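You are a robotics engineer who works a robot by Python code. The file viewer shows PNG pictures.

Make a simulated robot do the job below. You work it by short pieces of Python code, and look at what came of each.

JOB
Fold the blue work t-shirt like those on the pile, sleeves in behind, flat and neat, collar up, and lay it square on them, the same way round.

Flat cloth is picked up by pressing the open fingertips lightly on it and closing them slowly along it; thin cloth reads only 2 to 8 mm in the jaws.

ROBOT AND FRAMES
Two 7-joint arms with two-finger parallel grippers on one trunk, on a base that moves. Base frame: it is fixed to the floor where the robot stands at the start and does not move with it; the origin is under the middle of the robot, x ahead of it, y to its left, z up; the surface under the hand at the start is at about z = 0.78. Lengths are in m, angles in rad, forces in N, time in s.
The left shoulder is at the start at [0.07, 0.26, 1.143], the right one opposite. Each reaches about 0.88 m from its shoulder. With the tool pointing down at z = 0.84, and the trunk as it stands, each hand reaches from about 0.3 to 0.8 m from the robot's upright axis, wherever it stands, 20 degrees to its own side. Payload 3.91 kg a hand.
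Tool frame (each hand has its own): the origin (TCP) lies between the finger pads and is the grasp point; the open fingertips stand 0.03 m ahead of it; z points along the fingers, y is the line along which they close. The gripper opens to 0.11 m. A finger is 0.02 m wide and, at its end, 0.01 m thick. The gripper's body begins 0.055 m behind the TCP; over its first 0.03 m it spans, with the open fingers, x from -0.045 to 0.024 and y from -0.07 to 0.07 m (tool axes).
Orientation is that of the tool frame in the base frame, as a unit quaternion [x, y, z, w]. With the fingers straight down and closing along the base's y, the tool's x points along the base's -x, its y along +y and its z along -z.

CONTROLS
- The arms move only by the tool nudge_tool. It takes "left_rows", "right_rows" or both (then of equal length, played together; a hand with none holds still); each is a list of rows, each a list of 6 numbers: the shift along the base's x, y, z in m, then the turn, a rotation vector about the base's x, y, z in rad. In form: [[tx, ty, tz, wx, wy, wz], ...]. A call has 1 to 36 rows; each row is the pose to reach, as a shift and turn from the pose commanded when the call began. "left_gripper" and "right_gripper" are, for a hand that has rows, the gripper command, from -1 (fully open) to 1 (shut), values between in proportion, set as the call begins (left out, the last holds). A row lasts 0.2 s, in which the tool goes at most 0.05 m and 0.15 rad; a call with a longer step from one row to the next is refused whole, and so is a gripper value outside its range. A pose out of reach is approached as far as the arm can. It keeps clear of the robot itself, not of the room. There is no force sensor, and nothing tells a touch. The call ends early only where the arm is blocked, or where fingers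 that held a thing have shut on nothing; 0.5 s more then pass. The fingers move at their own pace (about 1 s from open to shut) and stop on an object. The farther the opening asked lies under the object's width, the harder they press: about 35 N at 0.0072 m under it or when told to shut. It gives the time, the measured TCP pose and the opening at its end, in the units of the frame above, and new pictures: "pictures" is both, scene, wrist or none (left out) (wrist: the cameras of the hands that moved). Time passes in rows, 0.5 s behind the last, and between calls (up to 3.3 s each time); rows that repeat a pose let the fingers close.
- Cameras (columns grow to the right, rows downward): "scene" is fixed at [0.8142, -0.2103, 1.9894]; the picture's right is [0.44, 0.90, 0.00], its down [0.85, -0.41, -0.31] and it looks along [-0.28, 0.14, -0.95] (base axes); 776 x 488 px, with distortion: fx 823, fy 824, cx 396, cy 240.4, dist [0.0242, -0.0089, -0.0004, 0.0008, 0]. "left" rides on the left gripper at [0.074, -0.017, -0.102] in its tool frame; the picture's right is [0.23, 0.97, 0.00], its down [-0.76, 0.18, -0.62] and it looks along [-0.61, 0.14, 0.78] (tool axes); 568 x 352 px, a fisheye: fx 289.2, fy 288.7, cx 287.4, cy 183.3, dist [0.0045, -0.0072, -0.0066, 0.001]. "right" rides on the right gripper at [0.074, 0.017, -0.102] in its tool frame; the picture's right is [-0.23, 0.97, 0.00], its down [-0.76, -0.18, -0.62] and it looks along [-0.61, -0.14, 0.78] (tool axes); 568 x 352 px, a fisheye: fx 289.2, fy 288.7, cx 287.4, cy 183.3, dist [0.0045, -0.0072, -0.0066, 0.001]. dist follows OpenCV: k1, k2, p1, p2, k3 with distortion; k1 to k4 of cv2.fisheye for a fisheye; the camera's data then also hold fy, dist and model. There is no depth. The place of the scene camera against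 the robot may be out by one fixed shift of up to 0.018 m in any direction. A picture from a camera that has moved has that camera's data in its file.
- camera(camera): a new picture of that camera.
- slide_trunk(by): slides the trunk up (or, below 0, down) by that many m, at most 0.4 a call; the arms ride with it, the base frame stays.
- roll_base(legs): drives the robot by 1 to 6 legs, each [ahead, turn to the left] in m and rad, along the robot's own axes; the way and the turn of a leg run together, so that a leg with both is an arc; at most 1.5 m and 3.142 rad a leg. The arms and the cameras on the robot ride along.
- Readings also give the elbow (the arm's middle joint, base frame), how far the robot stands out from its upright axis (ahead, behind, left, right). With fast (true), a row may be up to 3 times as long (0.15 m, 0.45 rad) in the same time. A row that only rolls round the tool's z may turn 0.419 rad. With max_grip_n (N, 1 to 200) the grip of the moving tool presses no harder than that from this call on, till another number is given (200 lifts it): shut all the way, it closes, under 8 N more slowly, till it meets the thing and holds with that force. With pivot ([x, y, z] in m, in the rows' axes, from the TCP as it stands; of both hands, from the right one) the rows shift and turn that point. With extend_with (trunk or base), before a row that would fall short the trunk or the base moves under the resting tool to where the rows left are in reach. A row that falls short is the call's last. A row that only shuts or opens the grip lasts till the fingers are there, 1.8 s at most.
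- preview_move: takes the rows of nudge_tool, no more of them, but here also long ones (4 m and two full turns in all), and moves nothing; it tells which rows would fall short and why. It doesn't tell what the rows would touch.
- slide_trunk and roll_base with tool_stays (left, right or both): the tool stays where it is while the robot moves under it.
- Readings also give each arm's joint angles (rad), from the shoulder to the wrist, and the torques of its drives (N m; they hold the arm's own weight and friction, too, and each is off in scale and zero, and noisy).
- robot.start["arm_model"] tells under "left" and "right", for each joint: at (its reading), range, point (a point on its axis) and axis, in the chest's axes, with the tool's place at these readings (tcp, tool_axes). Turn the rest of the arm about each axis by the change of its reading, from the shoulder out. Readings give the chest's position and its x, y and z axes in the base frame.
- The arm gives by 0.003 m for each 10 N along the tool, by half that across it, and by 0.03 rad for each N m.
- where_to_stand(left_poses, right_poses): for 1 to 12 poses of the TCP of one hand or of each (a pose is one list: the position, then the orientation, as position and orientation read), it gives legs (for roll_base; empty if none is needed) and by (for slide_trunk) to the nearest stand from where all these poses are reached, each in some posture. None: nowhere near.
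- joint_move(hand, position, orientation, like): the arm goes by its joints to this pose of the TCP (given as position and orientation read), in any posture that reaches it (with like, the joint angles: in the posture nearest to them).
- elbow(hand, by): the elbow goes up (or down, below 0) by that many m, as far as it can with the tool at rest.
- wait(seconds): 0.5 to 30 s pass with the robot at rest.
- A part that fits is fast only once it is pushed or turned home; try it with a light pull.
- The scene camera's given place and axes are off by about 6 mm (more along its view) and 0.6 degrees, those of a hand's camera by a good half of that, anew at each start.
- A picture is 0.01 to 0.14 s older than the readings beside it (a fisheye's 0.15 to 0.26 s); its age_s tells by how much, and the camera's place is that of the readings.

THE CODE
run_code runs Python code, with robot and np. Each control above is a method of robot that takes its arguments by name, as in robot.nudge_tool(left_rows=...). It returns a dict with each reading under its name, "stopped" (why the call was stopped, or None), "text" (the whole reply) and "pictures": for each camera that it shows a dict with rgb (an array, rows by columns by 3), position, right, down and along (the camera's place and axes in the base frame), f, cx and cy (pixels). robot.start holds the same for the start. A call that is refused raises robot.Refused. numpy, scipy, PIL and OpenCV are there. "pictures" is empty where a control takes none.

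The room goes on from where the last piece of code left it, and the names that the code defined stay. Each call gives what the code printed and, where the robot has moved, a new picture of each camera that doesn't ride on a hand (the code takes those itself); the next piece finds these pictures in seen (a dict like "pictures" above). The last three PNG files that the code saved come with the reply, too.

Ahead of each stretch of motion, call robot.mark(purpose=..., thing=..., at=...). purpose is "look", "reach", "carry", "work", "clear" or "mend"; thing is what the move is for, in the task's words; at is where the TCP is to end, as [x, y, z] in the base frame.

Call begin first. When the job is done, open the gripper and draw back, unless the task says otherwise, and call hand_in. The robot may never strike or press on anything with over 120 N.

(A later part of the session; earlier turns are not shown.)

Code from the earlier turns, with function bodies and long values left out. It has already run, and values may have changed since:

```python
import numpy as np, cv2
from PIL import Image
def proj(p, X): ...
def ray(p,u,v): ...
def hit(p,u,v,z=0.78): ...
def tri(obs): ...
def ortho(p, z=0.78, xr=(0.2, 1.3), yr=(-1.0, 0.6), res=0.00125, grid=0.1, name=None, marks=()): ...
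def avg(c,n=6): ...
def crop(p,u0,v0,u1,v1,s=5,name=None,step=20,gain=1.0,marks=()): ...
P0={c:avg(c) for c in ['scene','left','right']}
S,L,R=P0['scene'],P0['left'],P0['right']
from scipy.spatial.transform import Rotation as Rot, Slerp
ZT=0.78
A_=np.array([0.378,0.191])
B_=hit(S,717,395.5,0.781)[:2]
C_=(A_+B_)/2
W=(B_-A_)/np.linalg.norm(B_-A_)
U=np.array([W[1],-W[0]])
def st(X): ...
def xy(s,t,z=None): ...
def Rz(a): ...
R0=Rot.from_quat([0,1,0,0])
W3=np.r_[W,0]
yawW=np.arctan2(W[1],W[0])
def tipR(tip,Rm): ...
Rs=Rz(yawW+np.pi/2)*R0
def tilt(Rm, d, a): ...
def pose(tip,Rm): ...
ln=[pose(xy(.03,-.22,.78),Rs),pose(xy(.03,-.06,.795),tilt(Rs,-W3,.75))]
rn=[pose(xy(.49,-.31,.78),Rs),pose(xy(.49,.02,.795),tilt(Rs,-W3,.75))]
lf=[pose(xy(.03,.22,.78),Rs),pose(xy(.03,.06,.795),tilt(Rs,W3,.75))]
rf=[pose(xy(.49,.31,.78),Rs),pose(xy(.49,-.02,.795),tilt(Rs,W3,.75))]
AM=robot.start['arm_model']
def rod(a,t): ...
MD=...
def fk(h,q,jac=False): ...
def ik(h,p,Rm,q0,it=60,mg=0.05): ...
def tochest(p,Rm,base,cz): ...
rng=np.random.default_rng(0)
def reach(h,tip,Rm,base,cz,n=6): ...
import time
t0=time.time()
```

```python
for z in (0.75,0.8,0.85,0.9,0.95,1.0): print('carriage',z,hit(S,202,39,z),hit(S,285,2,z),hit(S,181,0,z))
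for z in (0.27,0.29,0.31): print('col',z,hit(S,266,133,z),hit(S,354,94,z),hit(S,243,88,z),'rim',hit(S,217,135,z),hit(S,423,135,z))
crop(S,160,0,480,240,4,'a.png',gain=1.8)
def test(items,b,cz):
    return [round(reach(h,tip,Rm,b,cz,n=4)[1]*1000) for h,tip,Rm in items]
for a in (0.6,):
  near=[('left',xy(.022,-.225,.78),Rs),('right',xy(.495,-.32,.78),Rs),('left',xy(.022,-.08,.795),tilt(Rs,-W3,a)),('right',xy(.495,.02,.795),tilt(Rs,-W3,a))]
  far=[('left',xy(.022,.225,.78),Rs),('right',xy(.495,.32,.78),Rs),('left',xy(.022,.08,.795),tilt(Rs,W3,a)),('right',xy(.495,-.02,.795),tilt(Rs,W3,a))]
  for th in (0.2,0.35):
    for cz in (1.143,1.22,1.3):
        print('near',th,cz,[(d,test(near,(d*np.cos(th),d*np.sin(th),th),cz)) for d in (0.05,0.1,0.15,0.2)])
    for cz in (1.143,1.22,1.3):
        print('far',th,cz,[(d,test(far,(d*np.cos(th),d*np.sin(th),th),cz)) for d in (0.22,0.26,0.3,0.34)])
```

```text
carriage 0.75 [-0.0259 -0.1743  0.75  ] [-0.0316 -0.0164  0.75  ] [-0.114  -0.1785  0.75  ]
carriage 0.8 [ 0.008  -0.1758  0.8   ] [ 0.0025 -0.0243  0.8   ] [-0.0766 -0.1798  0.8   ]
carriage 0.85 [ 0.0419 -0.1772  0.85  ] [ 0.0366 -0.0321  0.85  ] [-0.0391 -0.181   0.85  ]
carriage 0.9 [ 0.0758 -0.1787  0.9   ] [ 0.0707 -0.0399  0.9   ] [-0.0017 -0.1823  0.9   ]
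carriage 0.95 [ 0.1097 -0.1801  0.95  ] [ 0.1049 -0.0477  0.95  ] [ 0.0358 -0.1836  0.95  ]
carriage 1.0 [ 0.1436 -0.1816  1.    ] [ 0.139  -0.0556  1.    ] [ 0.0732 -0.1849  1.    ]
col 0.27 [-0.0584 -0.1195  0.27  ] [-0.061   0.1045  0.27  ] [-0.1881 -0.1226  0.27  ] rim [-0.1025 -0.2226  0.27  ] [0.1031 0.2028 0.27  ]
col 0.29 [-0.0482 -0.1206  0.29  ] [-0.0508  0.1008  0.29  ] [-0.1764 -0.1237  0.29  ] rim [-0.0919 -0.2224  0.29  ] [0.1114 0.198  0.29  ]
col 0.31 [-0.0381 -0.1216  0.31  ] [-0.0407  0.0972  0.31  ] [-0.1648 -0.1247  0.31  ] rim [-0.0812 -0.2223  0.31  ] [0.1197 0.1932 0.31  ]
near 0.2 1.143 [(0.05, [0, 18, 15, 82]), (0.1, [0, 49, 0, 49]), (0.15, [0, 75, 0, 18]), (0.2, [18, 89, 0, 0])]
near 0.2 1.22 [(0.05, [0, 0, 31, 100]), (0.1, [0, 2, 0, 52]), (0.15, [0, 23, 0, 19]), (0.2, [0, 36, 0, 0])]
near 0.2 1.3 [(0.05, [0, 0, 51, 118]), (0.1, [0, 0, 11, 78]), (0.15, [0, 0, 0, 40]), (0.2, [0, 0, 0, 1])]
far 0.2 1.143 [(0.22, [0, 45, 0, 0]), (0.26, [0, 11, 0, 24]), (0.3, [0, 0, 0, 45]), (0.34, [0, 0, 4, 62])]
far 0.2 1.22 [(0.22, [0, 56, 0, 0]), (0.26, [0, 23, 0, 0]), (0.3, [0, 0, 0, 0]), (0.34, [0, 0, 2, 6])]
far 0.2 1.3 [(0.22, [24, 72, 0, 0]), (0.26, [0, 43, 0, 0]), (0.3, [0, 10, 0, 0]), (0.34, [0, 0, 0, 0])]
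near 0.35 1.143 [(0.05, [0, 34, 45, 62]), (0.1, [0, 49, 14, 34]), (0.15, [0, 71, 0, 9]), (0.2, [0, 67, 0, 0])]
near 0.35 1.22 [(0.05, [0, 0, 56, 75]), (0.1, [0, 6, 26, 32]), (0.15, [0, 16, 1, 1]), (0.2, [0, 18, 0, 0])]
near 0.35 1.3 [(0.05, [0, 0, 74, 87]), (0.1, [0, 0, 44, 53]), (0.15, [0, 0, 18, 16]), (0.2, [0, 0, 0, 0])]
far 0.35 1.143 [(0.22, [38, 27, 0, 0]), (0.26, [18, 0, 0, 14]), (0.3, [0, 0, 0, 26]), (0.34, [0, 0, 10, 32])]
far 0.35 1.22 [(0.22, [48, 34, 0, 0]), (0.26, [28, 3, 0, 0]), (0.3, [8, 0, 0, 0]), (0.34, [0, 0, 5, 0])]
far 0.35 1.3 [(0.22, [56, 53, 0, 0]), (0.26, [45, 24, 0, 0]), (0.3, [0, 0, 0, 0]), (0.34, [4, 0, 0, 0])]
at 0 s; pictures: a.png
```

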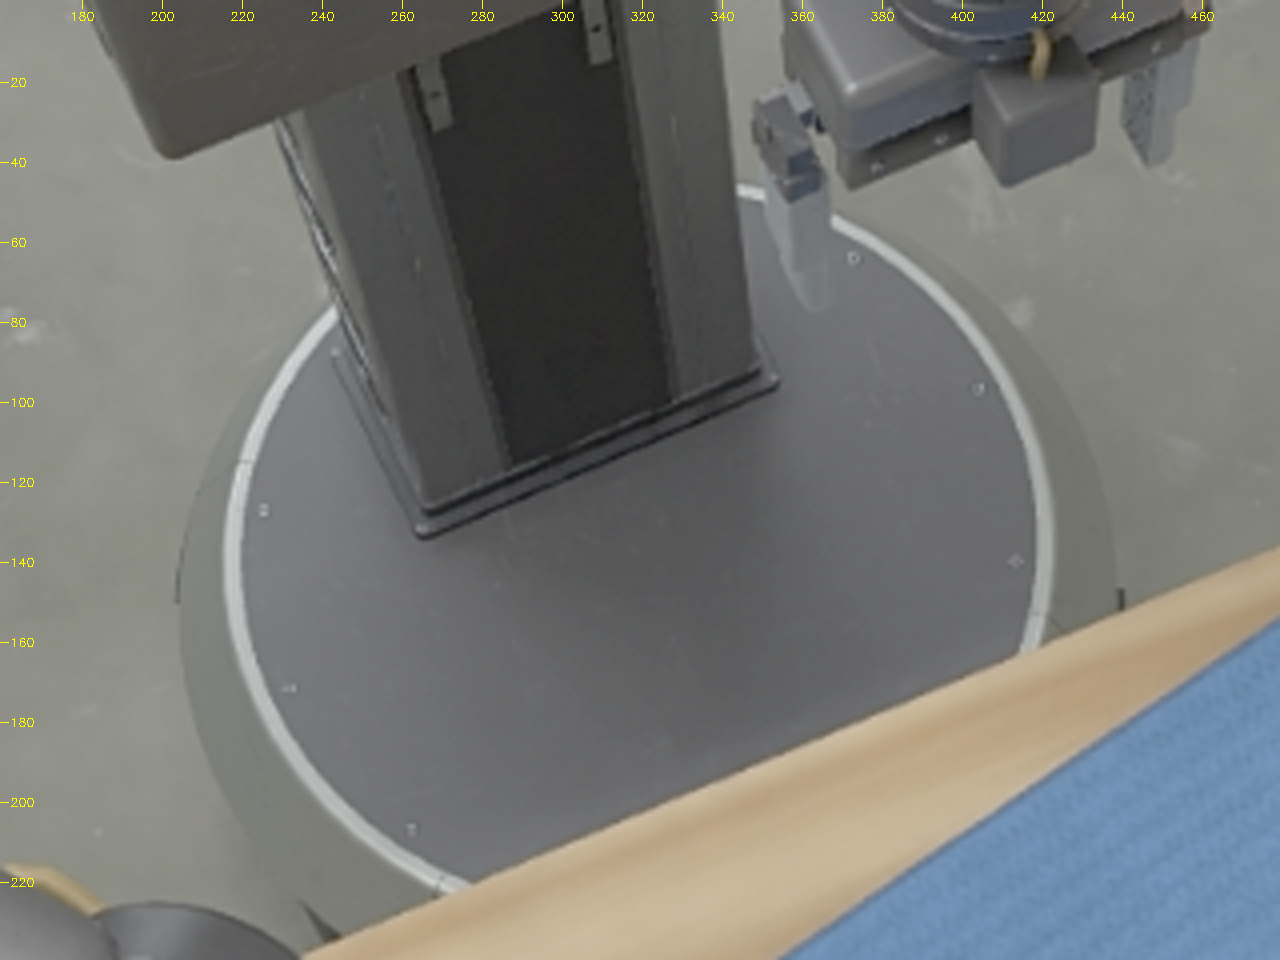

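```python
Lb=dict(L); Lb['rgb']=np.clip(255*(L['rgb']/255.)**(1/1.9),0,255).astype(np.uint8)
ortho(Lb,z=0.0,xr=(-0.2,1.0),yr=(-1.4,1.4),res=0.002,grid=0.2,name='a.png')
Sb=dict(S); Sb['rgb']=np.clip(255*(S['rgb']/255.)**(1/1.9),0,255).astype(np.uint8)
ortho(Sb,z=0.0,xr=(-0.8,0.6),yr=(-1.4,1.4),res=0.002,grid=0.2,name='b.png')
```

```text
at 0 s; pictures: a.png, b.png
```

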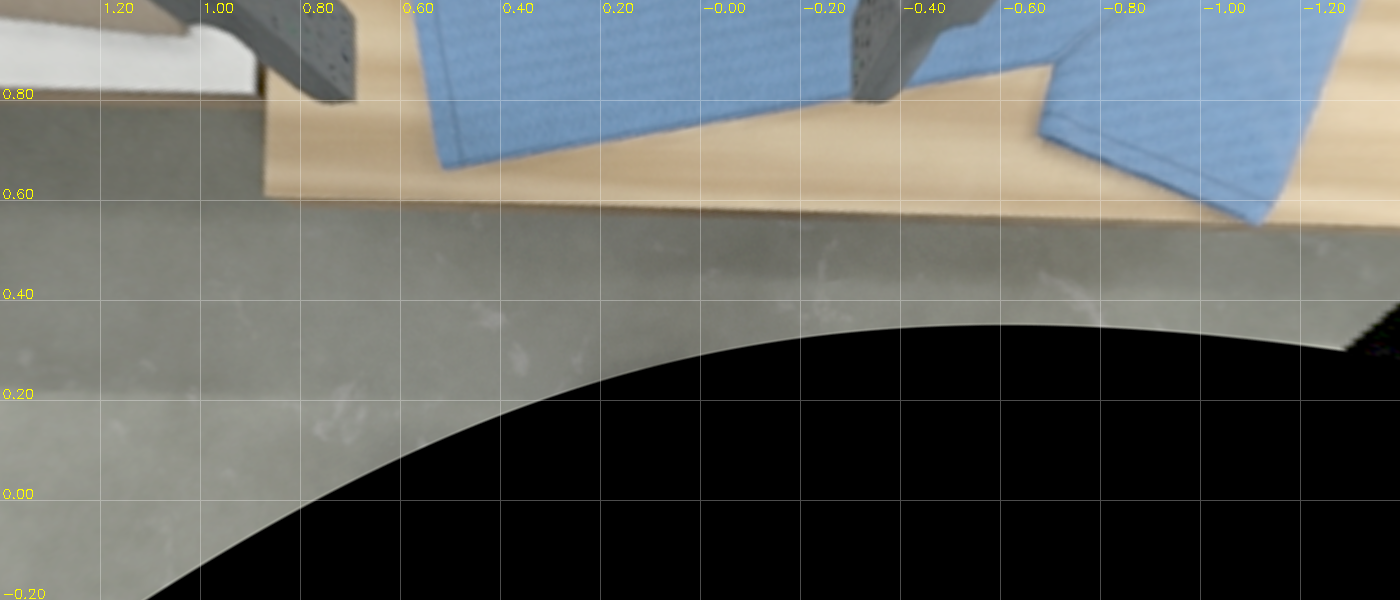

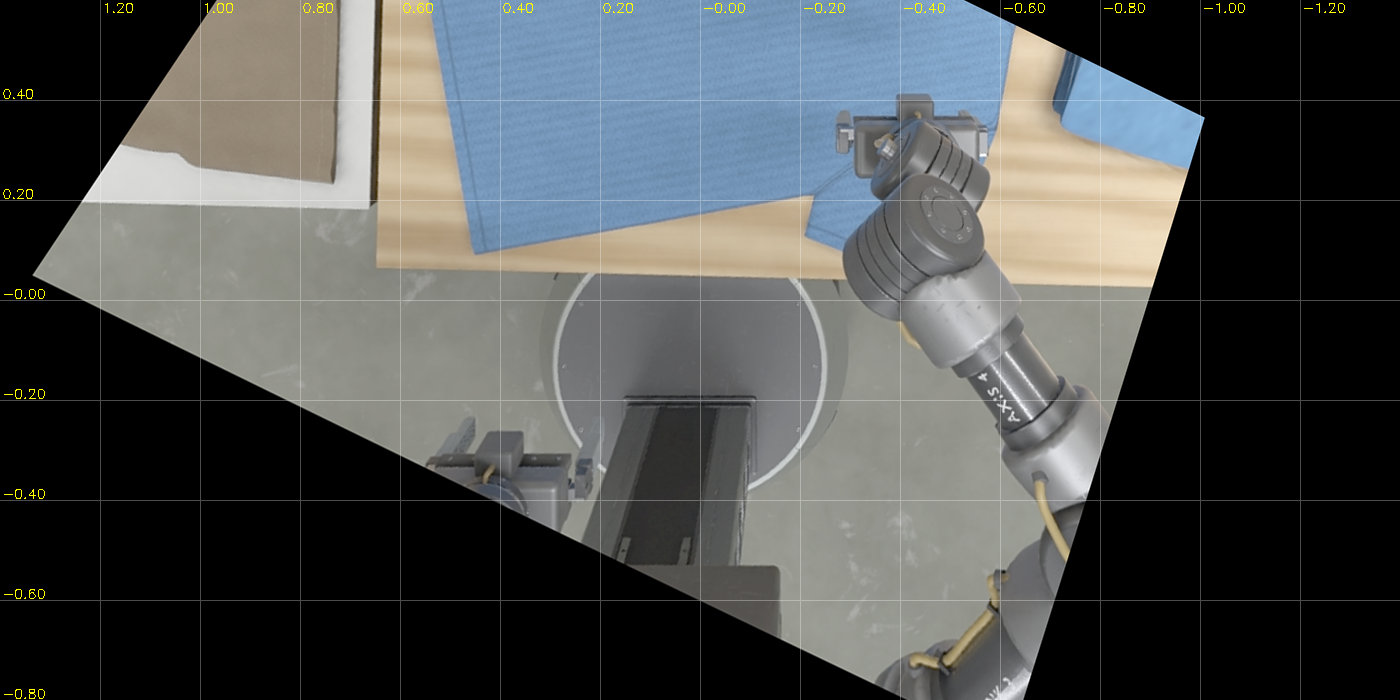

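```python
ST=dict(robot.start)
CMD={h:(np.array(ST[h+'_position']),Rot.from_quat(ST[h+'_orientation'])) for h in ('left','right')}
def rows_of(h,poses,start=None):
    p0,r0=start or CMD[h]
    return [[float(v) for v in np.r_[tipR(t,Rm)-p0,(Rm*r0.inv()).as_rotvec()]] for t,Rm in poses]
def hypo(poses,base,cz):
    # poses as they would stand to the robot at (base,cz), expressed at the robot's present stand
    b0=ST['robot x, y, heading']; cz0=ST['chest position'][2]; out=[]
    for t,Rm in poses:
        Rb=Rz(b0[2]-base[2]); out.append((Rb.apply(np.asarray(t)-[base[0],base[1],cz])+[b0[0],b0[1],cz0],Rb*Rm))
    return out
def arc(side,s,tg,tf,a,n,k=0.8,zend=0.012,Rg=None):
    Rg=Rg or Rs; r=tg-tf; out=[]
    for i in range(1,n+1):
        f=i/n; ph=np.pi*f
        out.append((xy(s,side*(tf+r*np.cos(ph)),ZT+zend*min(1,3*f)+k*r*np.sin(ph)),tilt(Rg,side*W3,a*f)))
    return out
def prev(lp,rp,base=None,cz=None):
    if base is not None:
        lp=lp and hypo(lp,base,cz); rp=rp and hypo(rp,base,cz)
    kw={}
    if lp: kw['left_rows']=rows_of('left',lp)
    if rp: kw['right_rows']=rows_of('right',rp)
    return robot.preview_move(**kw)['text']
def sidepath(side,a):
    lp=[(xy(.022,side*.225,.88),Rs),(xy(.022,side*.225,.78),Rs)]+arc(side,.022,.207,.146,a,6)
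    rp=[(xy(.49,side*.323,.88),Rs),(xy(.49,side*.323,.78),Rs)]+arc(side,.49,.304,.146,a,6)
    return lp,rp
for base,cz in [((0.18,0.0,0.25),1.29),((0.15,0.0,0.25),1.29),((0.2,0.0,0.18),1.32)]:
    print(base,cz,prev(*sidepath(-1,0.6),base,cz))
for base,cz in [((0.3,0.03,0.25),1.29),((0.3,0.03,0.25),1.22)]:
    print(base,cz,prev(*sidepath(1,0.6),base,cz))
```

```text
(0.18, 0.0, 0.25) 1.29 right hand would fall short: row 1, 2, 3, 4 (row 1: joint 3, 4 at its end (1 is at the shoulder); short by 0.228 m and 0.663 rad; another posture of the arm reaches the last pose; with extend_with the robot looks for a place from which the rows are in reach)
(0.15, 0.0, 0.25) 1.29 right hand would fall short: row 1, 2, 3, 8 (row 1: joint 3, 4 at its end (1 is at the shoulder); short by 0.192 m and 0.593 rad; another posture of the arm reaches the last pose; with extend_with the robot looks for a place from which the rows are in reach)
(0.2, 0.0, 0.18) 1.32 left hand would fall short: row 1, 2, 3, 4, 5, 6, 7, 8 (row 1: the arm would meet the robot's body; short by 0.231 m and 1.012 rad; another posture of the arm reaches the last pose; with extend_with the robot looks for a place from which the rows are in reach)
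right hand would fall short: row 1, 2, 3 (row 1: joint 3, 4 at its end (1 is at the shoulder); short by 0.221 m and 0.663 rad; another posture of the arm reaches the last pose; with extend_with the robot looks for a place from which the rows are in reach)
(0.3, 0.03, 0.25) 1.29 every row is in reach
(0.3, 0.03, 0.25) 1.22 right hand would fall short: row 7, 8 (row 7: joint 3, 4 at its end (1 is at the shoulder); short by 0.072 m and 0.105 rad; another posture of the arm reaches the last pose; with extend_with the robot looks for a place from which the rows are in reach)
at 0 s; pictures: scene
```

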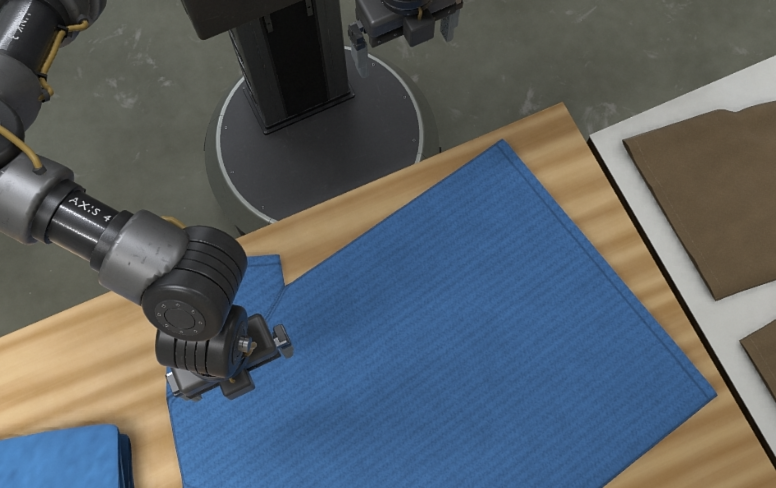

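```python
import re
def sidepath(side,a,al=None):
    al=a if al is None else al
    lp=[(xy(.022,side*.225,.81),Rs),(xy(.022,side*.225,.78),Rs)]+arc(side,.022,.207,.146,al,6)
    rp=[(xy(.49,side*.323-side*0.03,.82),Rs),(xy(.49,side*.323,.78),Rs)]+arc(side,.49,.304,.146,a,6)
    return lp,rp
def short(t):
    if 'every row' in t: return 'OK'
    return ';'.join(m[0][0]+':'+m[1].replace(' ','')+'('+m[2]+')' for m in re.findall(r'(\w+) hand would fall short: row ([\d, ]+) \(.*?short by ([\d.]+)',t))
t0=time.time()
for cz in (1.22,1.29,1.35):
    for th in (0,0.15,0.3):
        print(cz,th,[(bx,short(prev(*sidepath(-1,0.45,0.6),(bx,bx*np.tan(th),th),cz))) for bx in (0.06,0.1,0.14,0.18)])
print(time.time()-t0)
```

```text
1.22 0 [(0.06, 'r:7,8(0.044)'), (0.1, 'r:7,8(0.007)'), (0.14, 'l:1,2,3(0.203);r:1,3,8(0.011)'), (0.18, 'l:1,2,3,4,5(0.244);r:1,2,3,4(0.091)')]
1.22 0.15 [(0.06, 'r:7,8(0.01)'), (0.1, 'r:8(0.03)'), (0.14, 'r:1,2,3,4(0.09)'), (0.18, 'l:1,2,3(0.174);r:1,2,3,4(0.153)')]
1.22 0.3 [(0.06, 'l:8(0.028);r:8(0.033)'), (0.1, 'l:8(0.004);r:1,2,3(0.09)'), (0.14, 'r:1,2,3,4(0.166)'), (0.18, 'r:1,2,3,4,5(0.222)')]
1.29 0 [(0.06, 'r:7,8(0.05)'), (0.1, 'r:7,8(0.017)'), (0.14, 'l:1,2,3(0.254);r:8(0.046)'), (0.18, 'l:1,2,3,4,5,6(0.298)')]
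1.29 0.15 [(0.06, 'l:8(0.015);r:7,8(0.018)'), (0.1, 'r:8(0.046)'), (0.14, 'OK'), (0.18, 'OK')]
1.29 0.3 [(0.06, 'l:7,8(0.012);r:8(0.047)'), (0.1, 'l:8(0.019);r:8(0.007)'), (0.14, 'OK'), (0.18, 'r:1,3,4(0.192)')]
1.35 0 [(0.06, 'l:8(0.006);r:7,8(0.061)'), (0.1, 'r:7,8(0.029)'), (0.14, 'r:8(0.065)'), (0.18, 'l:1,2,3,4,5(0.334);r:8(0.027)')]
1.35 0.15 [(0.06, 'l:8(0.03);r:7,8(0.029)'), (0.1, 'l:8(0.009);r:8(0.064)'), (0.14, 'r:8(0.024)'), (0.18, 'OK')]
1.35 0.3 [(0.06, 'l:7,8(0.026);r:8(0.068)'), (0.1, 'l:7,8(0.006);r:8(0.028)'), (0.14, 'l:8(0.013)'), (0.18, 'OK')]
11.785782098770142
at 0 s; pictures: scene
```

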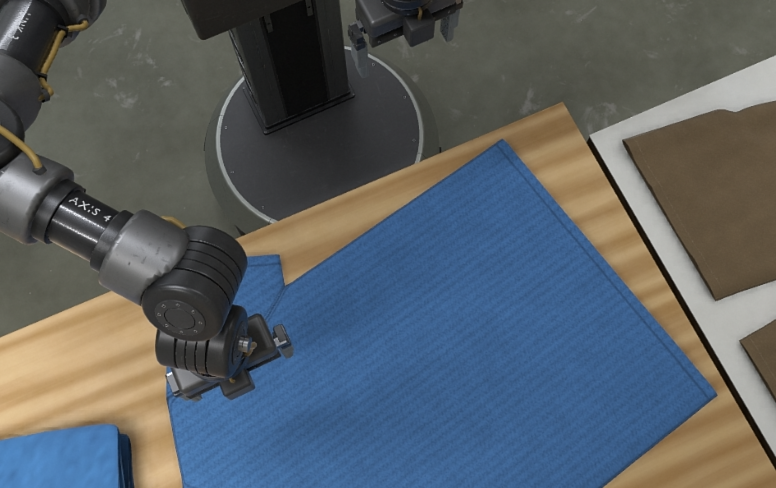

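```python
for b in [(0.17,0.02,0.23),(0.18,0.02,0.23),(0.16,0.02,0.23)]:
    print(b,[short(prev(*sidepath(-1,a,0.6),b,1.323)) for a in (0.45,0.55)])
def upd(r,sync=False):
    global ST
    ST={k:v for k,v in r.items() if k!='pictures'}
    if sync:
        for h in ('left','right'): CMD[h]=(np.array(r[h+'_position']),Rot.from_quat(r[h+'_orientation']))
    return r
robot.mark(purpose='reach',thing='near sleeve and hem corner of the blue t-shirt',at=[0.39,-0.305,0.81])
r=upd(robot.slide_trunk(by=0.18),True); print(r['text'])
P1={c:avg(c,4) for c in ['left','right']}
for c in P1: Image.fromarray(cv2.resize(P1[c]['rgb'],None,fx=2,fy=2,interpolation=cv2.INTER_CUBIC)).save(c+'.png')
ortho(P1['right'],z=0.82,xr=(0.35,1.05),yr=(-1.05,-0.35),res=0.0008,grid=0.05,name='a.png')
```

```text
(0.17, 0.02, 0.23) ['OK', 'OK']
(0.18, 0.02, 0.23) ['OK', 'OK']
(0.16, 0.02, 0.23) ['OK', 'r:8(0.009)']
clock: 2.8
left_position: [0.3129, 0.0516, 1.2484]
left_orientation: [0.0, 1.0, 0.001, -0.001]
left_finger_gap: 0.11
left_joint angles: [2.203, 0.157, -1.475, 2.313, -1.244, 0.578, -2.431]
left_joint torques: [16.37, 4.03, 6.17, -3.49, 0.06, 0.35, -0.12]
left_elbow: [0.374, 0.289, 1.549]
right_position: [0.5839, -0.3043, 1.17]
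right_orientation: [0.0, 1.0, -0.001, -0.002]
right_finger_gap: 0.11
right_joint angles: [2.096, 0.51, -2.194, 1.508, -1.257, 0.475, 2.499]
right_joint torques: [26.1, -1.77, 6.08, -5.45, -0.03, 0.34, -0.13]
right_elbow: [0.375, -0.423, 1.48]
trunk travel left (down, up): [-0.833, 0.107]
robot x, y, heading: [-0.0011, -0.002, 0.001]
stands out: [0.64, 0.28, 0.36, 0.51]
chest position: [0.0006, -0.0003, 1.3232]
chest axes: [[1.0, -0.0001, -0.0004], [0.0001, 1.0, 0.0002], [0.0004, -0.0002, 1.0]]
at 3 s; pictures: scene, left.png, right.png, a.png
```

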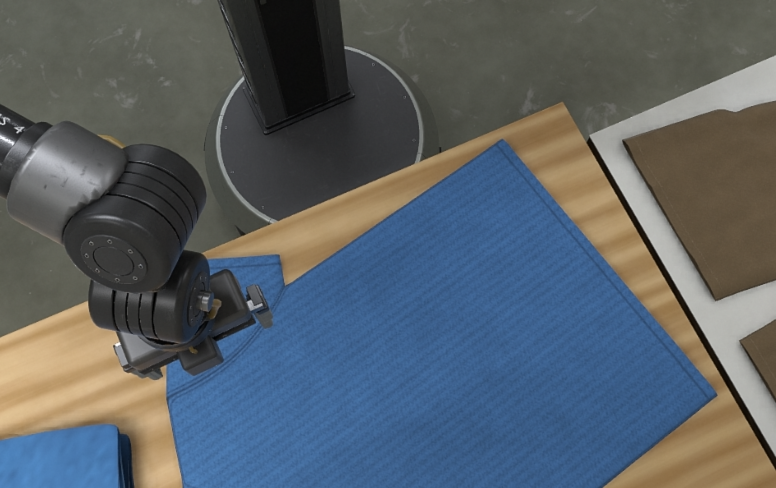

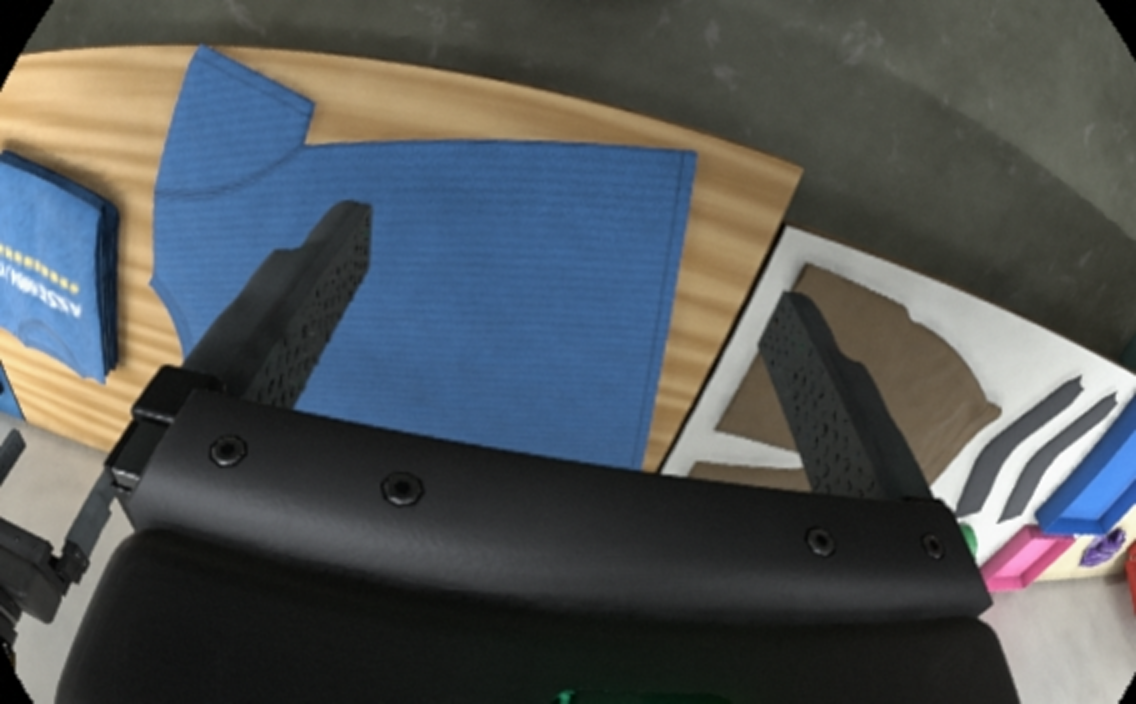

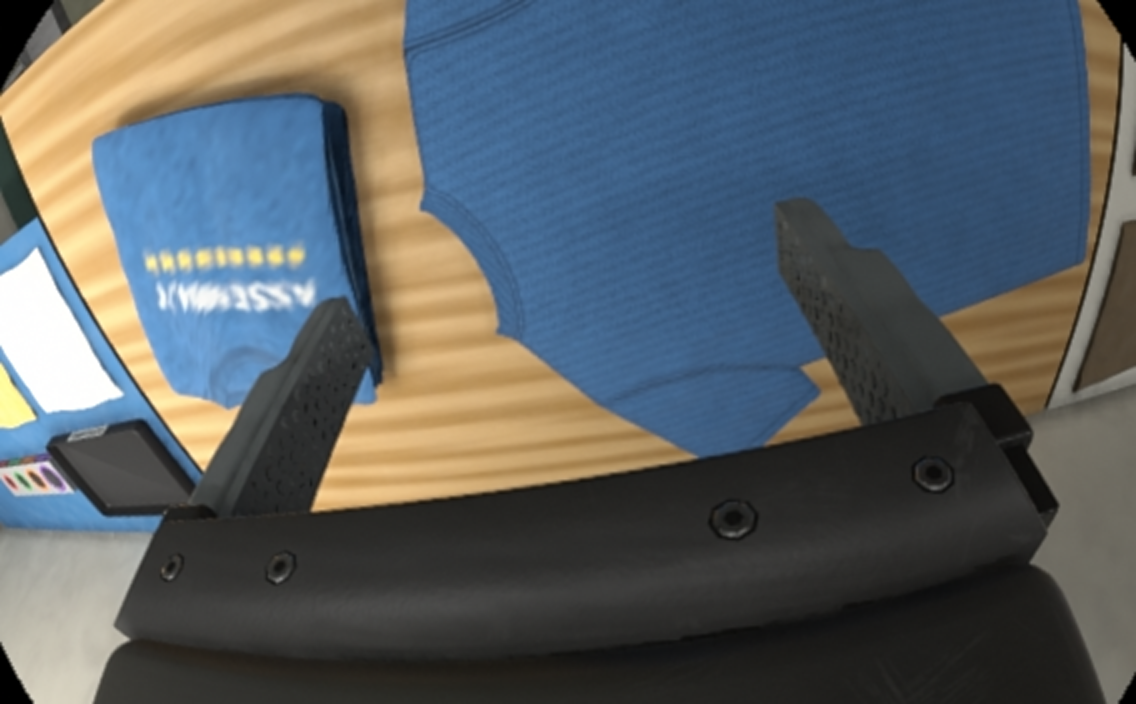

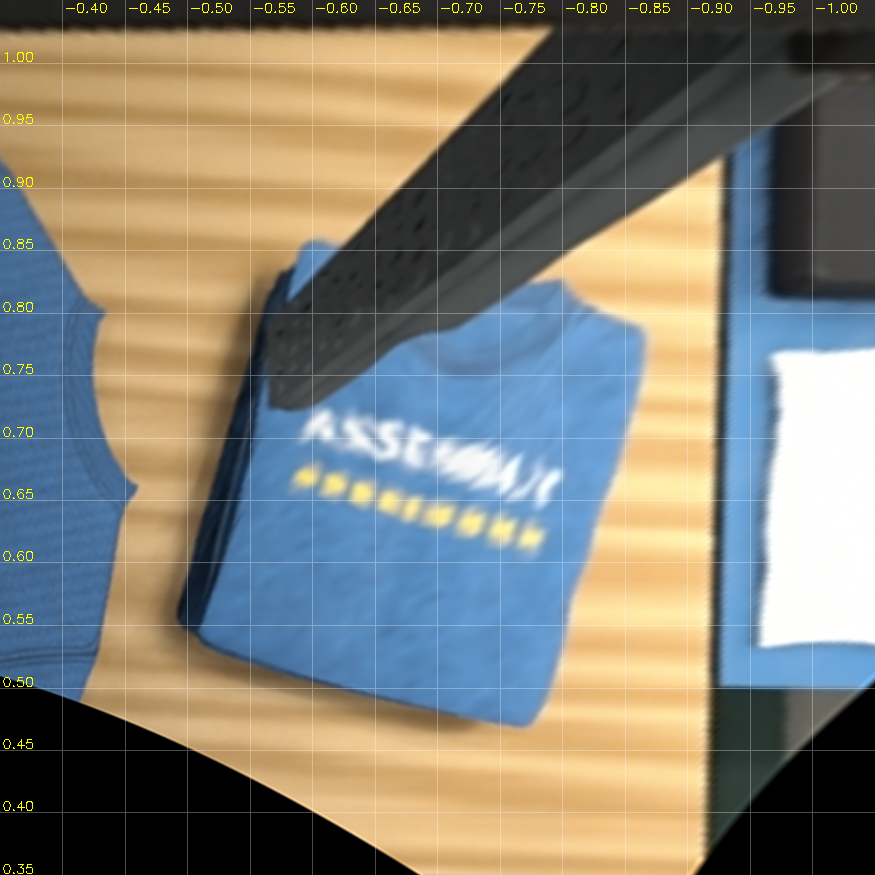

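```python
def gray(im): return cv2.cvtColor(im,cv2.COLOR_RGB2GRAY).astype(np.float32)
def sweep(pa,pb,xr,yr,zs,res=0.001,ch=0,hp=8):
    out=[]
    for z in zs:
        a=ortho(pa,z,xr,yr,res,grid=0)[...,ch].astype(np.float32); b=ortho(pb,z,xr,yr,res,grid=0)[...,ch].astype(np.float32)
        a=cv2.GaussianBlur(a,(0,0),1.5)-cv2.GaussianBlur(a,(0,0),hp); b=cv2.GaussianBlur(b,(0,0),1.5)-cv2.GaussianBlur(b,(0,0),hp)
        out.append((a*b).sum()/np.sqrt((a*a).sum()*(b*b).sum()))
    i=int(np.argmax(out)); return round(zs[i],4),round(out[i],3)
R1,L1=P1['right'],P1['left']
zs=np.arange(0.76,0.86,0.001)
print('logo',sweep(R,R1,(0.6,0.69),(-0.80,-0.64),zs))
print('logo L/R',sweep(L1,R1,(0.6,0.72),(-0.74,-0.60),zs))
print('collar',sweep(R,R1,(0.70,0.85),(-0.46,-0.38),zs))
print('shoulder',sweep(R,R1,(0.52,0.62),(-0.48,-0.36),zs))
print('L hem',sweep(L,L1,(0.37,0.41),(0.12,0.24),zs))
print('L cuff',sweep(L,L1,(0.36,0.48),(-0.30,-0.17),zs))
print('L corner',sweep(L,L1,(0.33,0.41),(0.26,0.34),zs))
ortho(R1,z=0.781,xr=(0.45,1.15),yr=(-0.6,0.35),res=0.0008,grid=0.05,name='a.png',marks=[xy(0,.25),xy(.414,.251),xy(.394,.297),xy(.527,.38),xy(.647,.213),xy(.708,.078),xy(.708,-.078),xy(.647,-.213)])
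ortho(L1,z=0.83,xr=(0.35,1.05),yr=(-1.05,-0.35),res=0.0008,grid=0.05,name='b.png')
ortho(R1,z=0.83,xr=(0.35,1.05),yr=(-1.05,-0.35),res=0.0008,grid=0.05,name='c.png')
```

```text
logo (np.float64(0.84), np.float32(0.962))
logo L/R (np.float64(0.811), np.float32(0.533))
collar (np.float64(0.789), np.float32(0.984))
shoulder (np.float64(0.787), np.float32(0.994))
L hem (np.float64(0.785), np.float32(0.99))
L cuff (np.float64(0.779), np.float32(0.961))
L corner (np.float64(0.781), np.float32(0.973))
at 3 s; pictures: a.png, b.png, c.png
```

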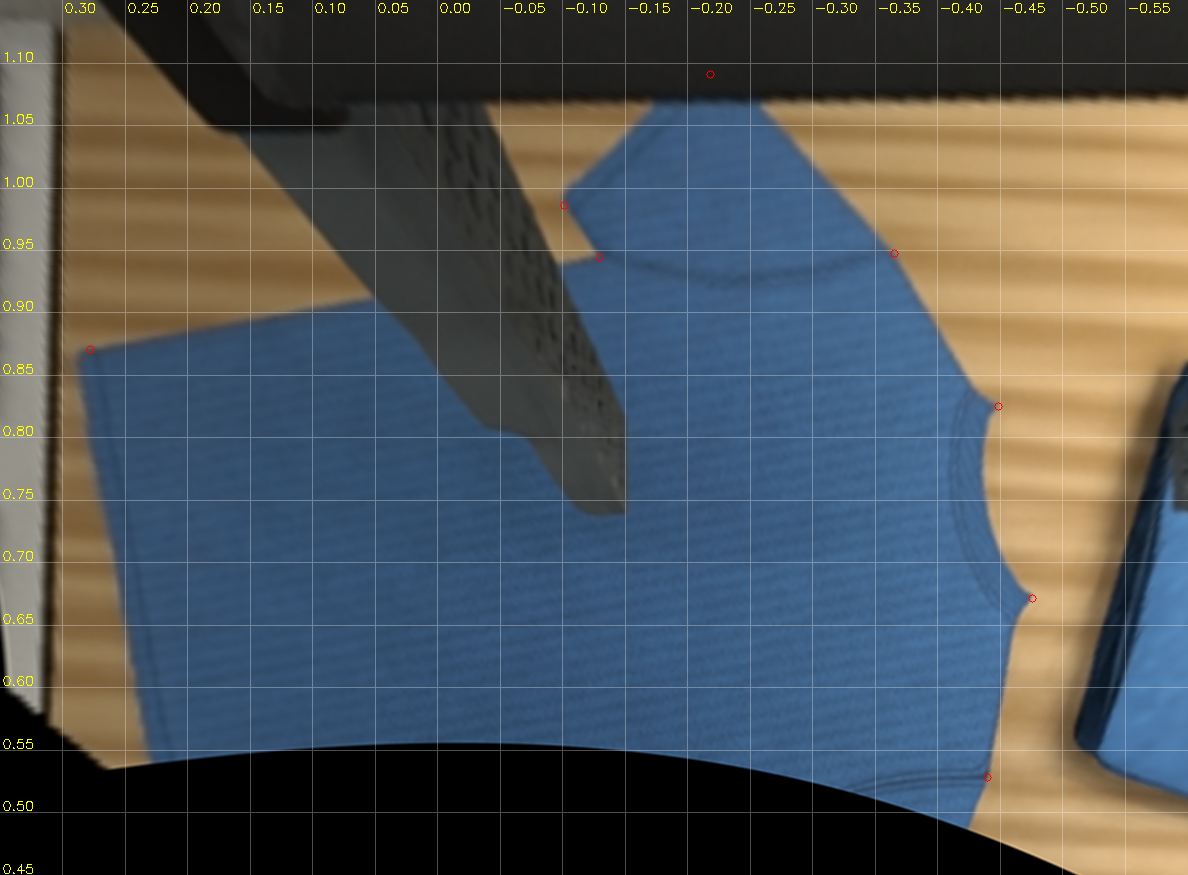

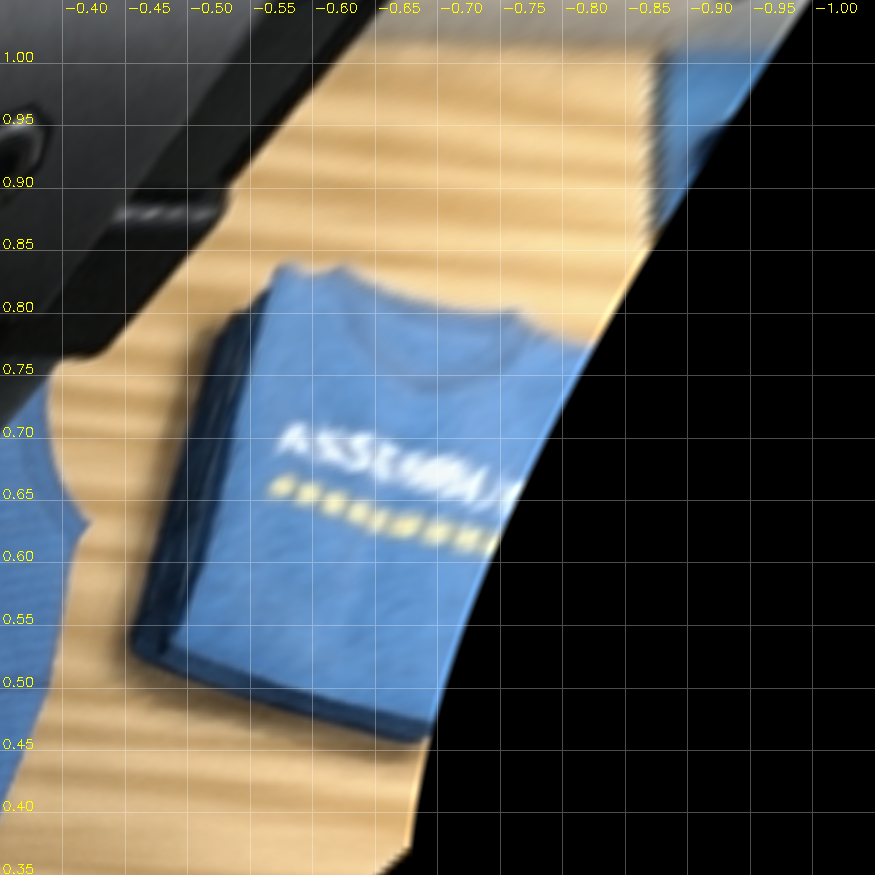

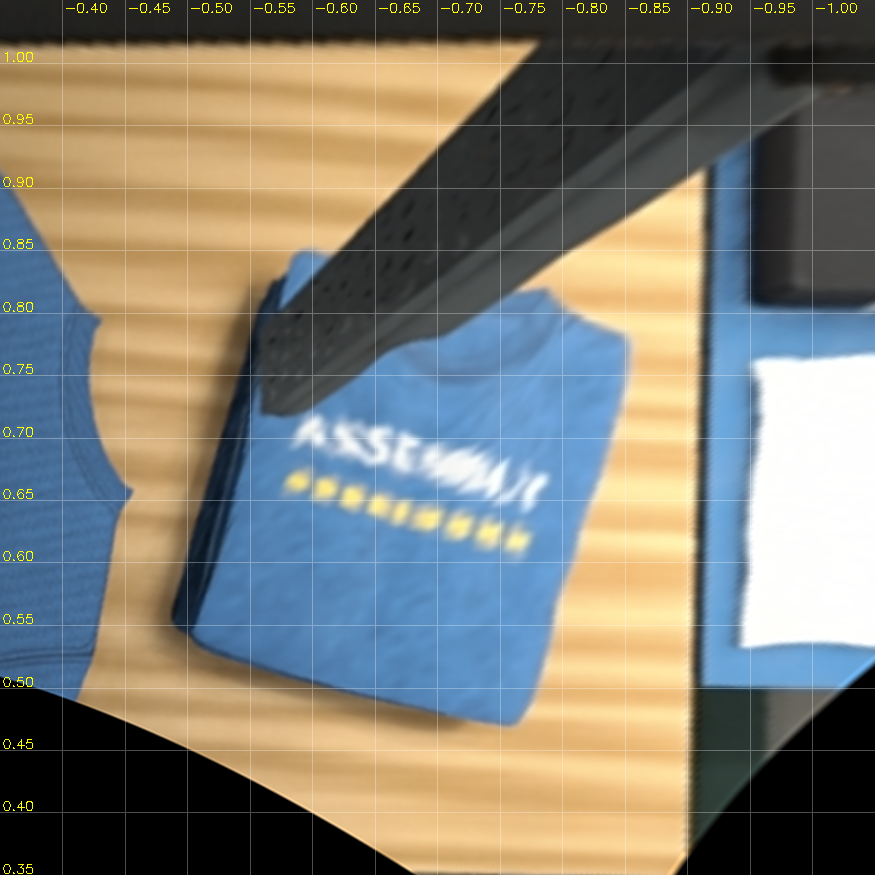

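```python
r=upd(robot.roll_base(legs=[[0.175,0.23]]),True); print(r['text'])
P2={c:avg(c,4) for c in ['left','right']}
ortho(P2['left'],z=0.781,xr=(0.3,1.2),yr=(-0.95,0.45),res=0.001,grid=0.05,name='a.png',marks=[xy(0,.25),xy(0,-.25),xy(.414,.251),xy(.414,-.251),xy(.394,.297),xy(.394,-.297),xy(.527,-.38),xy(.527,.38),xy(.647,.213),xy(.708,.078),xy(.708,-.078),xy(.647,-.213)])
ortho(P2['right'],z=0.781,xr=(0.3,1.2),yr=(-0.95,0.45),res=0.001,grid=0.05,name='b.png',marks=[xy(0,.25),xy(0,-.25),xy(.414,.251),xy(.414,-.251),xy(.394,.297),xy(.394,-.297),xy(.527,-.38),xy(.527,.38),xy(.647,.213),xy(.708,.078),xy(.708,-.078),xy(.647,-.213)])
```

```text
clock: 5.0
left_position: [0.4675, 0.1404, 1.2497]
left_orientation: [-0.114, 0.993, 0.001, 0.0]
left_finger_gap: 0.11
left_joint angles: [2.203, 0.159, -1.473, 2.311, -1.246, 0.579, -2.431]
left_joint torques: [15.54, 3.27, 6.02, -3.43, 0.13, 0.17, -0.03]
left_elbow: [0.475, 0.386, 1.549]
right_position: [0.8122, -0.1445, 1.172]
right_orientation: [-0.114, 0.993, 0.0, -0.001]
right_finger_gap: 0.11
right_joint angles: [2.098, 0.51, -2.192, 1.506, -1.26, 0.476, 2.499]
right_joint torques: [25.05, -0.96, 5.4, -5.63, 0.14, 0.1, -0.11]
right_elbow: [0.637, -0.307, 1.48]
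trunk travel left (down, up): [-0.833, 0.107]
robot x, y, heading: [0.1746, 0.0172, 0.228]
stands out: [0.64, 0.28, 0.36, 0.51]
chest position: [0.175, 0.019, 1.3232]
chest axes: [[0.9741, 0.2263, 0.0012], [-0.2263, 0.9741, 0.0005], [-0.001, -0.0008, 1.0]]
at 5 s; pictures: scene, a.png, b.png
```

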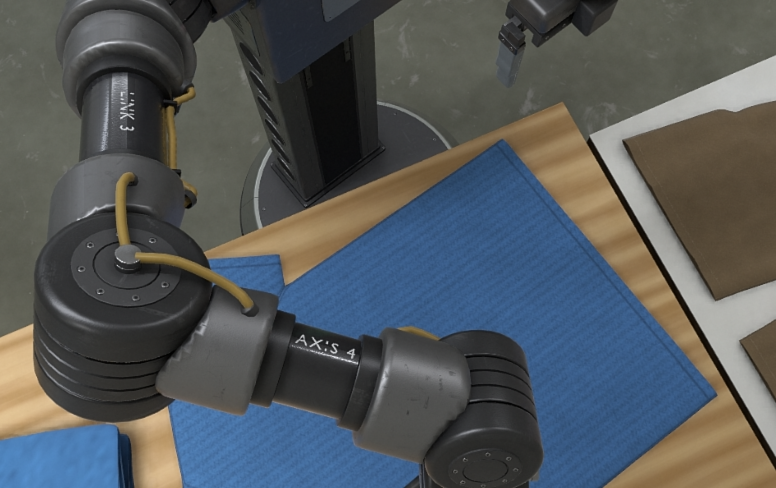

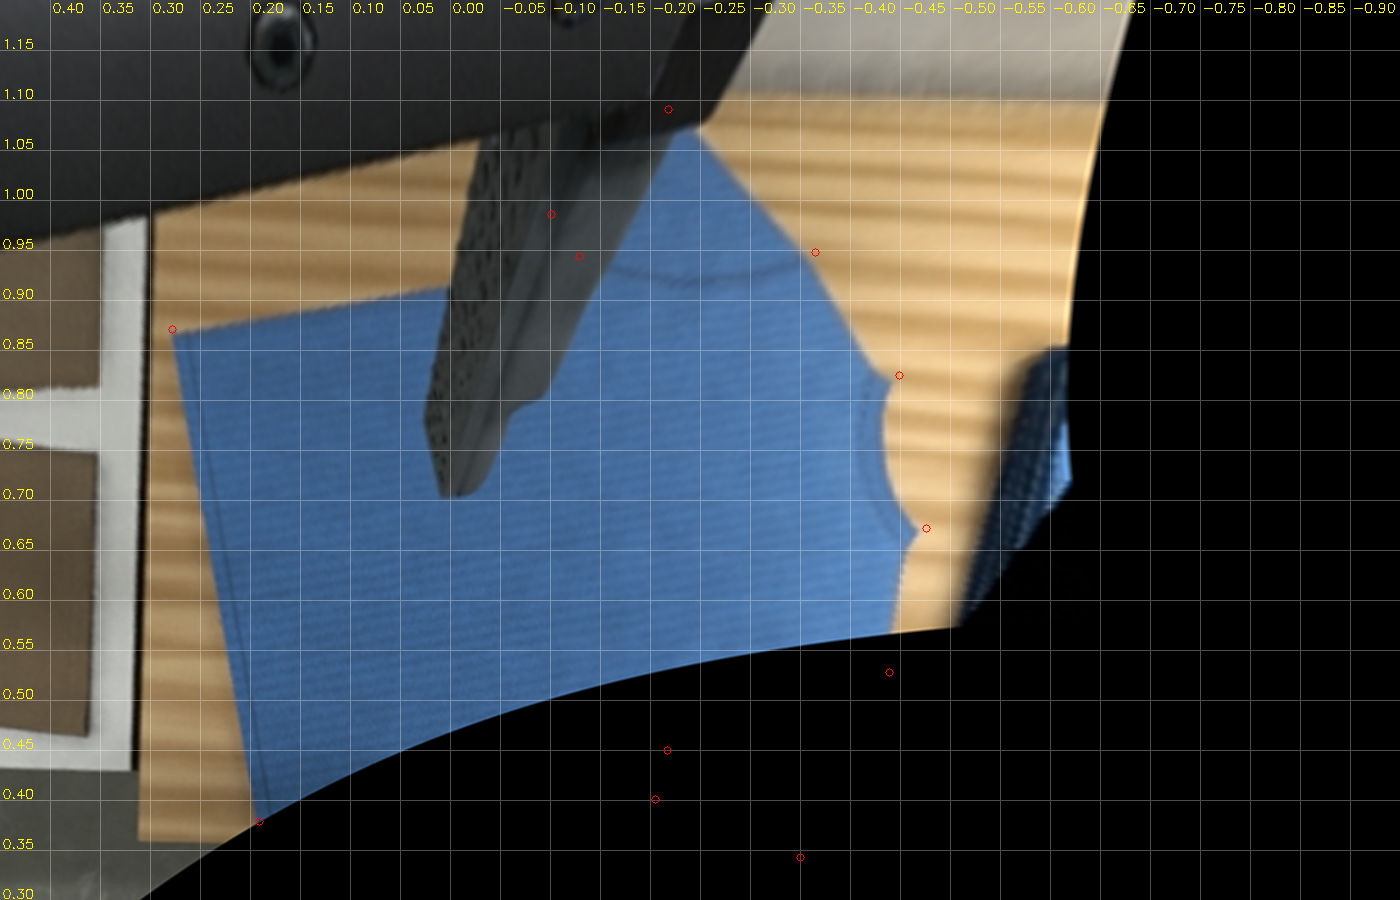

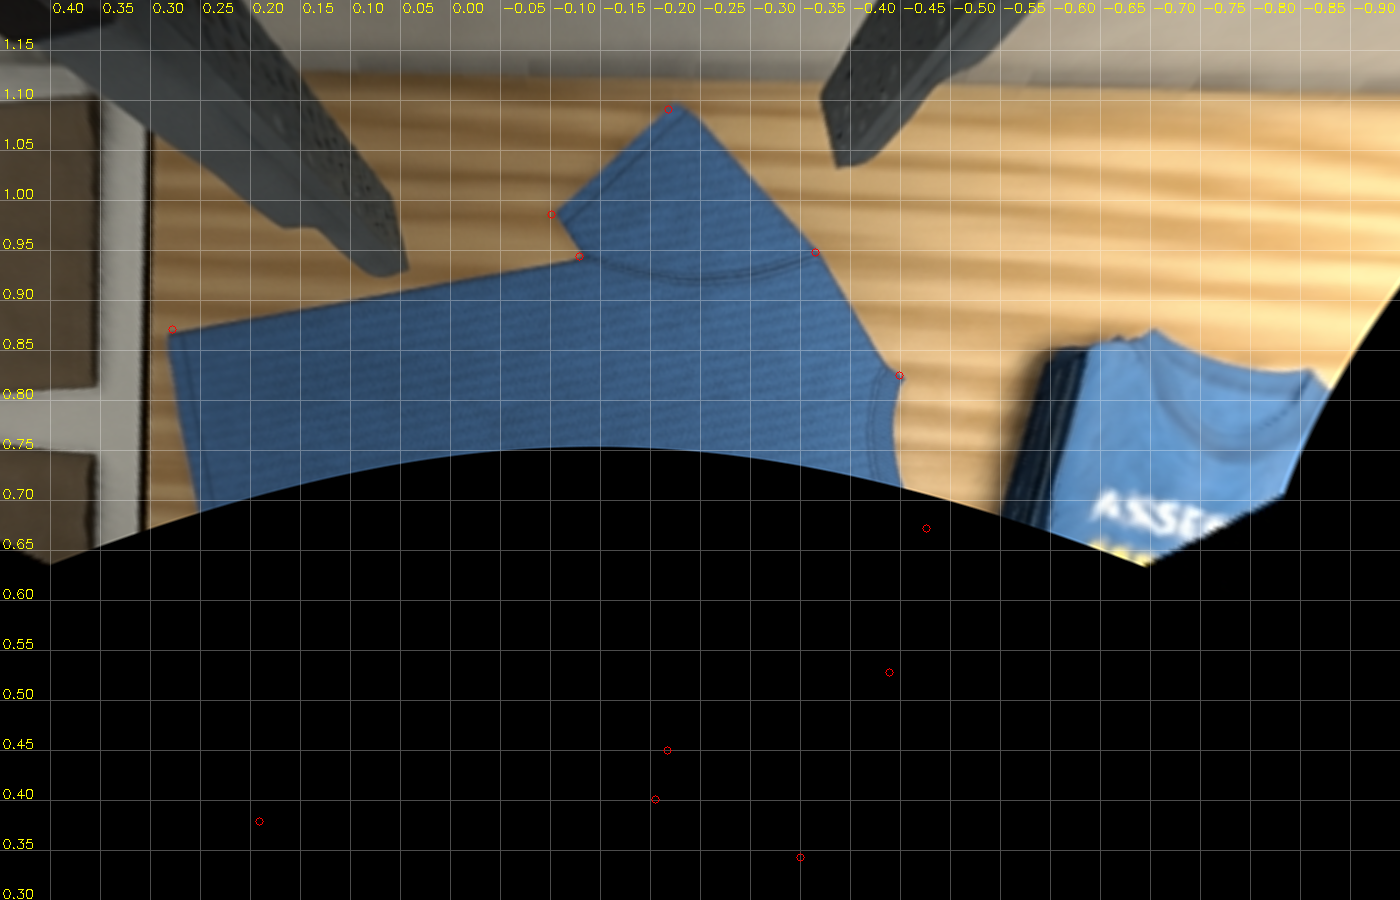

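```python
from scipy.interpolate import CubicSpline
def tip_now(h): p,Rm=CMD[h]; return p+0.03*Rm.apply([0,0,1]),Rm
def path(h,wps,n,ease=True):
    # smooth path of the fingertips through wps, n rows
    wps=[tip_now(h)]+list(wps)
    Pp=np.array([w[0] for w in wps]); Rr=Rot.concatenate([w[1] for w in wps])
    d=np.array([max(np.linalg.norm(Pp[i+1]-Pp[i]),0.33*(Rr[i+1]*Rr[i].inv()).magnitude(),1e-4) for i in range(len(wps)-1)])
    k=np.r_[0,np.cumsum(d)]/d.sum()
    f=np.arange(1,n+1)/n
    if ease: f=0.6*f+0.4*(0.5-0.5*np.cos(np.pi*f))
    f=np.clip(f,0,1); k[-1]=1
    pos=CubicSpline(k,Pp,bc_type='natural')(f) if len(wps)>2 else Pp[0]+f[:,None]*(Pp[1]-Pp[0])
    rr=Slerp(k,Rr)(f)
    return [(pos[i],rr[i]) for i in range(n)]
def maxstep(h,poses):
    rows=np.array([[0]*6]+rows_of(h,poses))
    return np.linalg.norm(np.diff(rows[:,:3],axis=0),axis=1).max(),max((Rot.from_rotvec(rows[i+1,3:])*Rot.from_rotvec(rows[i,3:]).inv()).magnitude() for i in range(len(rows)-1))
def auto(lw,rw,vmax=0.048,wmax=0.145,nmin=2):
    for n in range(nmin,37):
        lp=path('left',lw,n) if lw else None; rp=path('right',rw,n) if rw else None
        ms=[maxstep(h,p) for h,p in (('left',lp),('right',rp)) if p]
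        if all(a<=vmax and b<=wmax for a,b in ms): return lp,rp
    raise Exception('too long')
gcmd=lambda gap: float(np.clip(1-2*gap/0.11,-1,1))
def tipm(h):
    Rm=Rot.from_quat(ST[h+'_orientation']); return np.array(ST[h+'_position'])+0.03*Rm.apply([0,0,1])
def go(lp,rp,lg=None,rg=None,quiet=False,**kw):
    if lp: kw['left_rows']=rows_of('left',lp)
    if rp: kw['right_rows']=rows_of('right',rp)
    if lg is not None: kw['left_gripper']=gcmd(lg)
    if rg is not None: kw['right_gripper']=gcmd(rg)
    r=upd(robot.nudge_tool(**kw))
    for h,p in (('left',lp),('right',rp)):
        if p:
            CMD[h]=(tipR(*p[-1]),p[-1][1])
            if not quiet: print(h,'tip',tipm(h),'err mm',np.round((tipm(h)-p[-1][0])*1000,1),'gap',r[h+'_finger_gap'],'tq',np.array(r[h+'_joint torques']))
    if r['stopped']:
        print('STOPPED',r['stopped'],r['text']); upd(r,True)
    return r
G=0.038
gl=xy(.022,-(0.243-G/2)); gr=xy(.49,-(0.343-G/2))
lp,rp=auto([(np.r_[gl+[0.035,-0.01],0.92],Rz(-0.2)*Rs),(np.r_[gl,0.815],Rs)],[(np.r_[gr+[0.13,0.03],0.89],Rz(-0.3)*Rs),(np.r_[gr,0.815],Rs)])
print(len(lp))
ext_l=[(np.r_[gl,0.778],Rs)]+arc(-1,.022,.205,.141,0.6,6); ext_r=[(np.r_[gr,0.778],Rs)]+arc(-1,.49,.305,.141,0.5,6)
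print(prev(lp+ext_l,rp+ext_r))
```

```text
15
every row is in reach
at 5 s; pictures: scene
```

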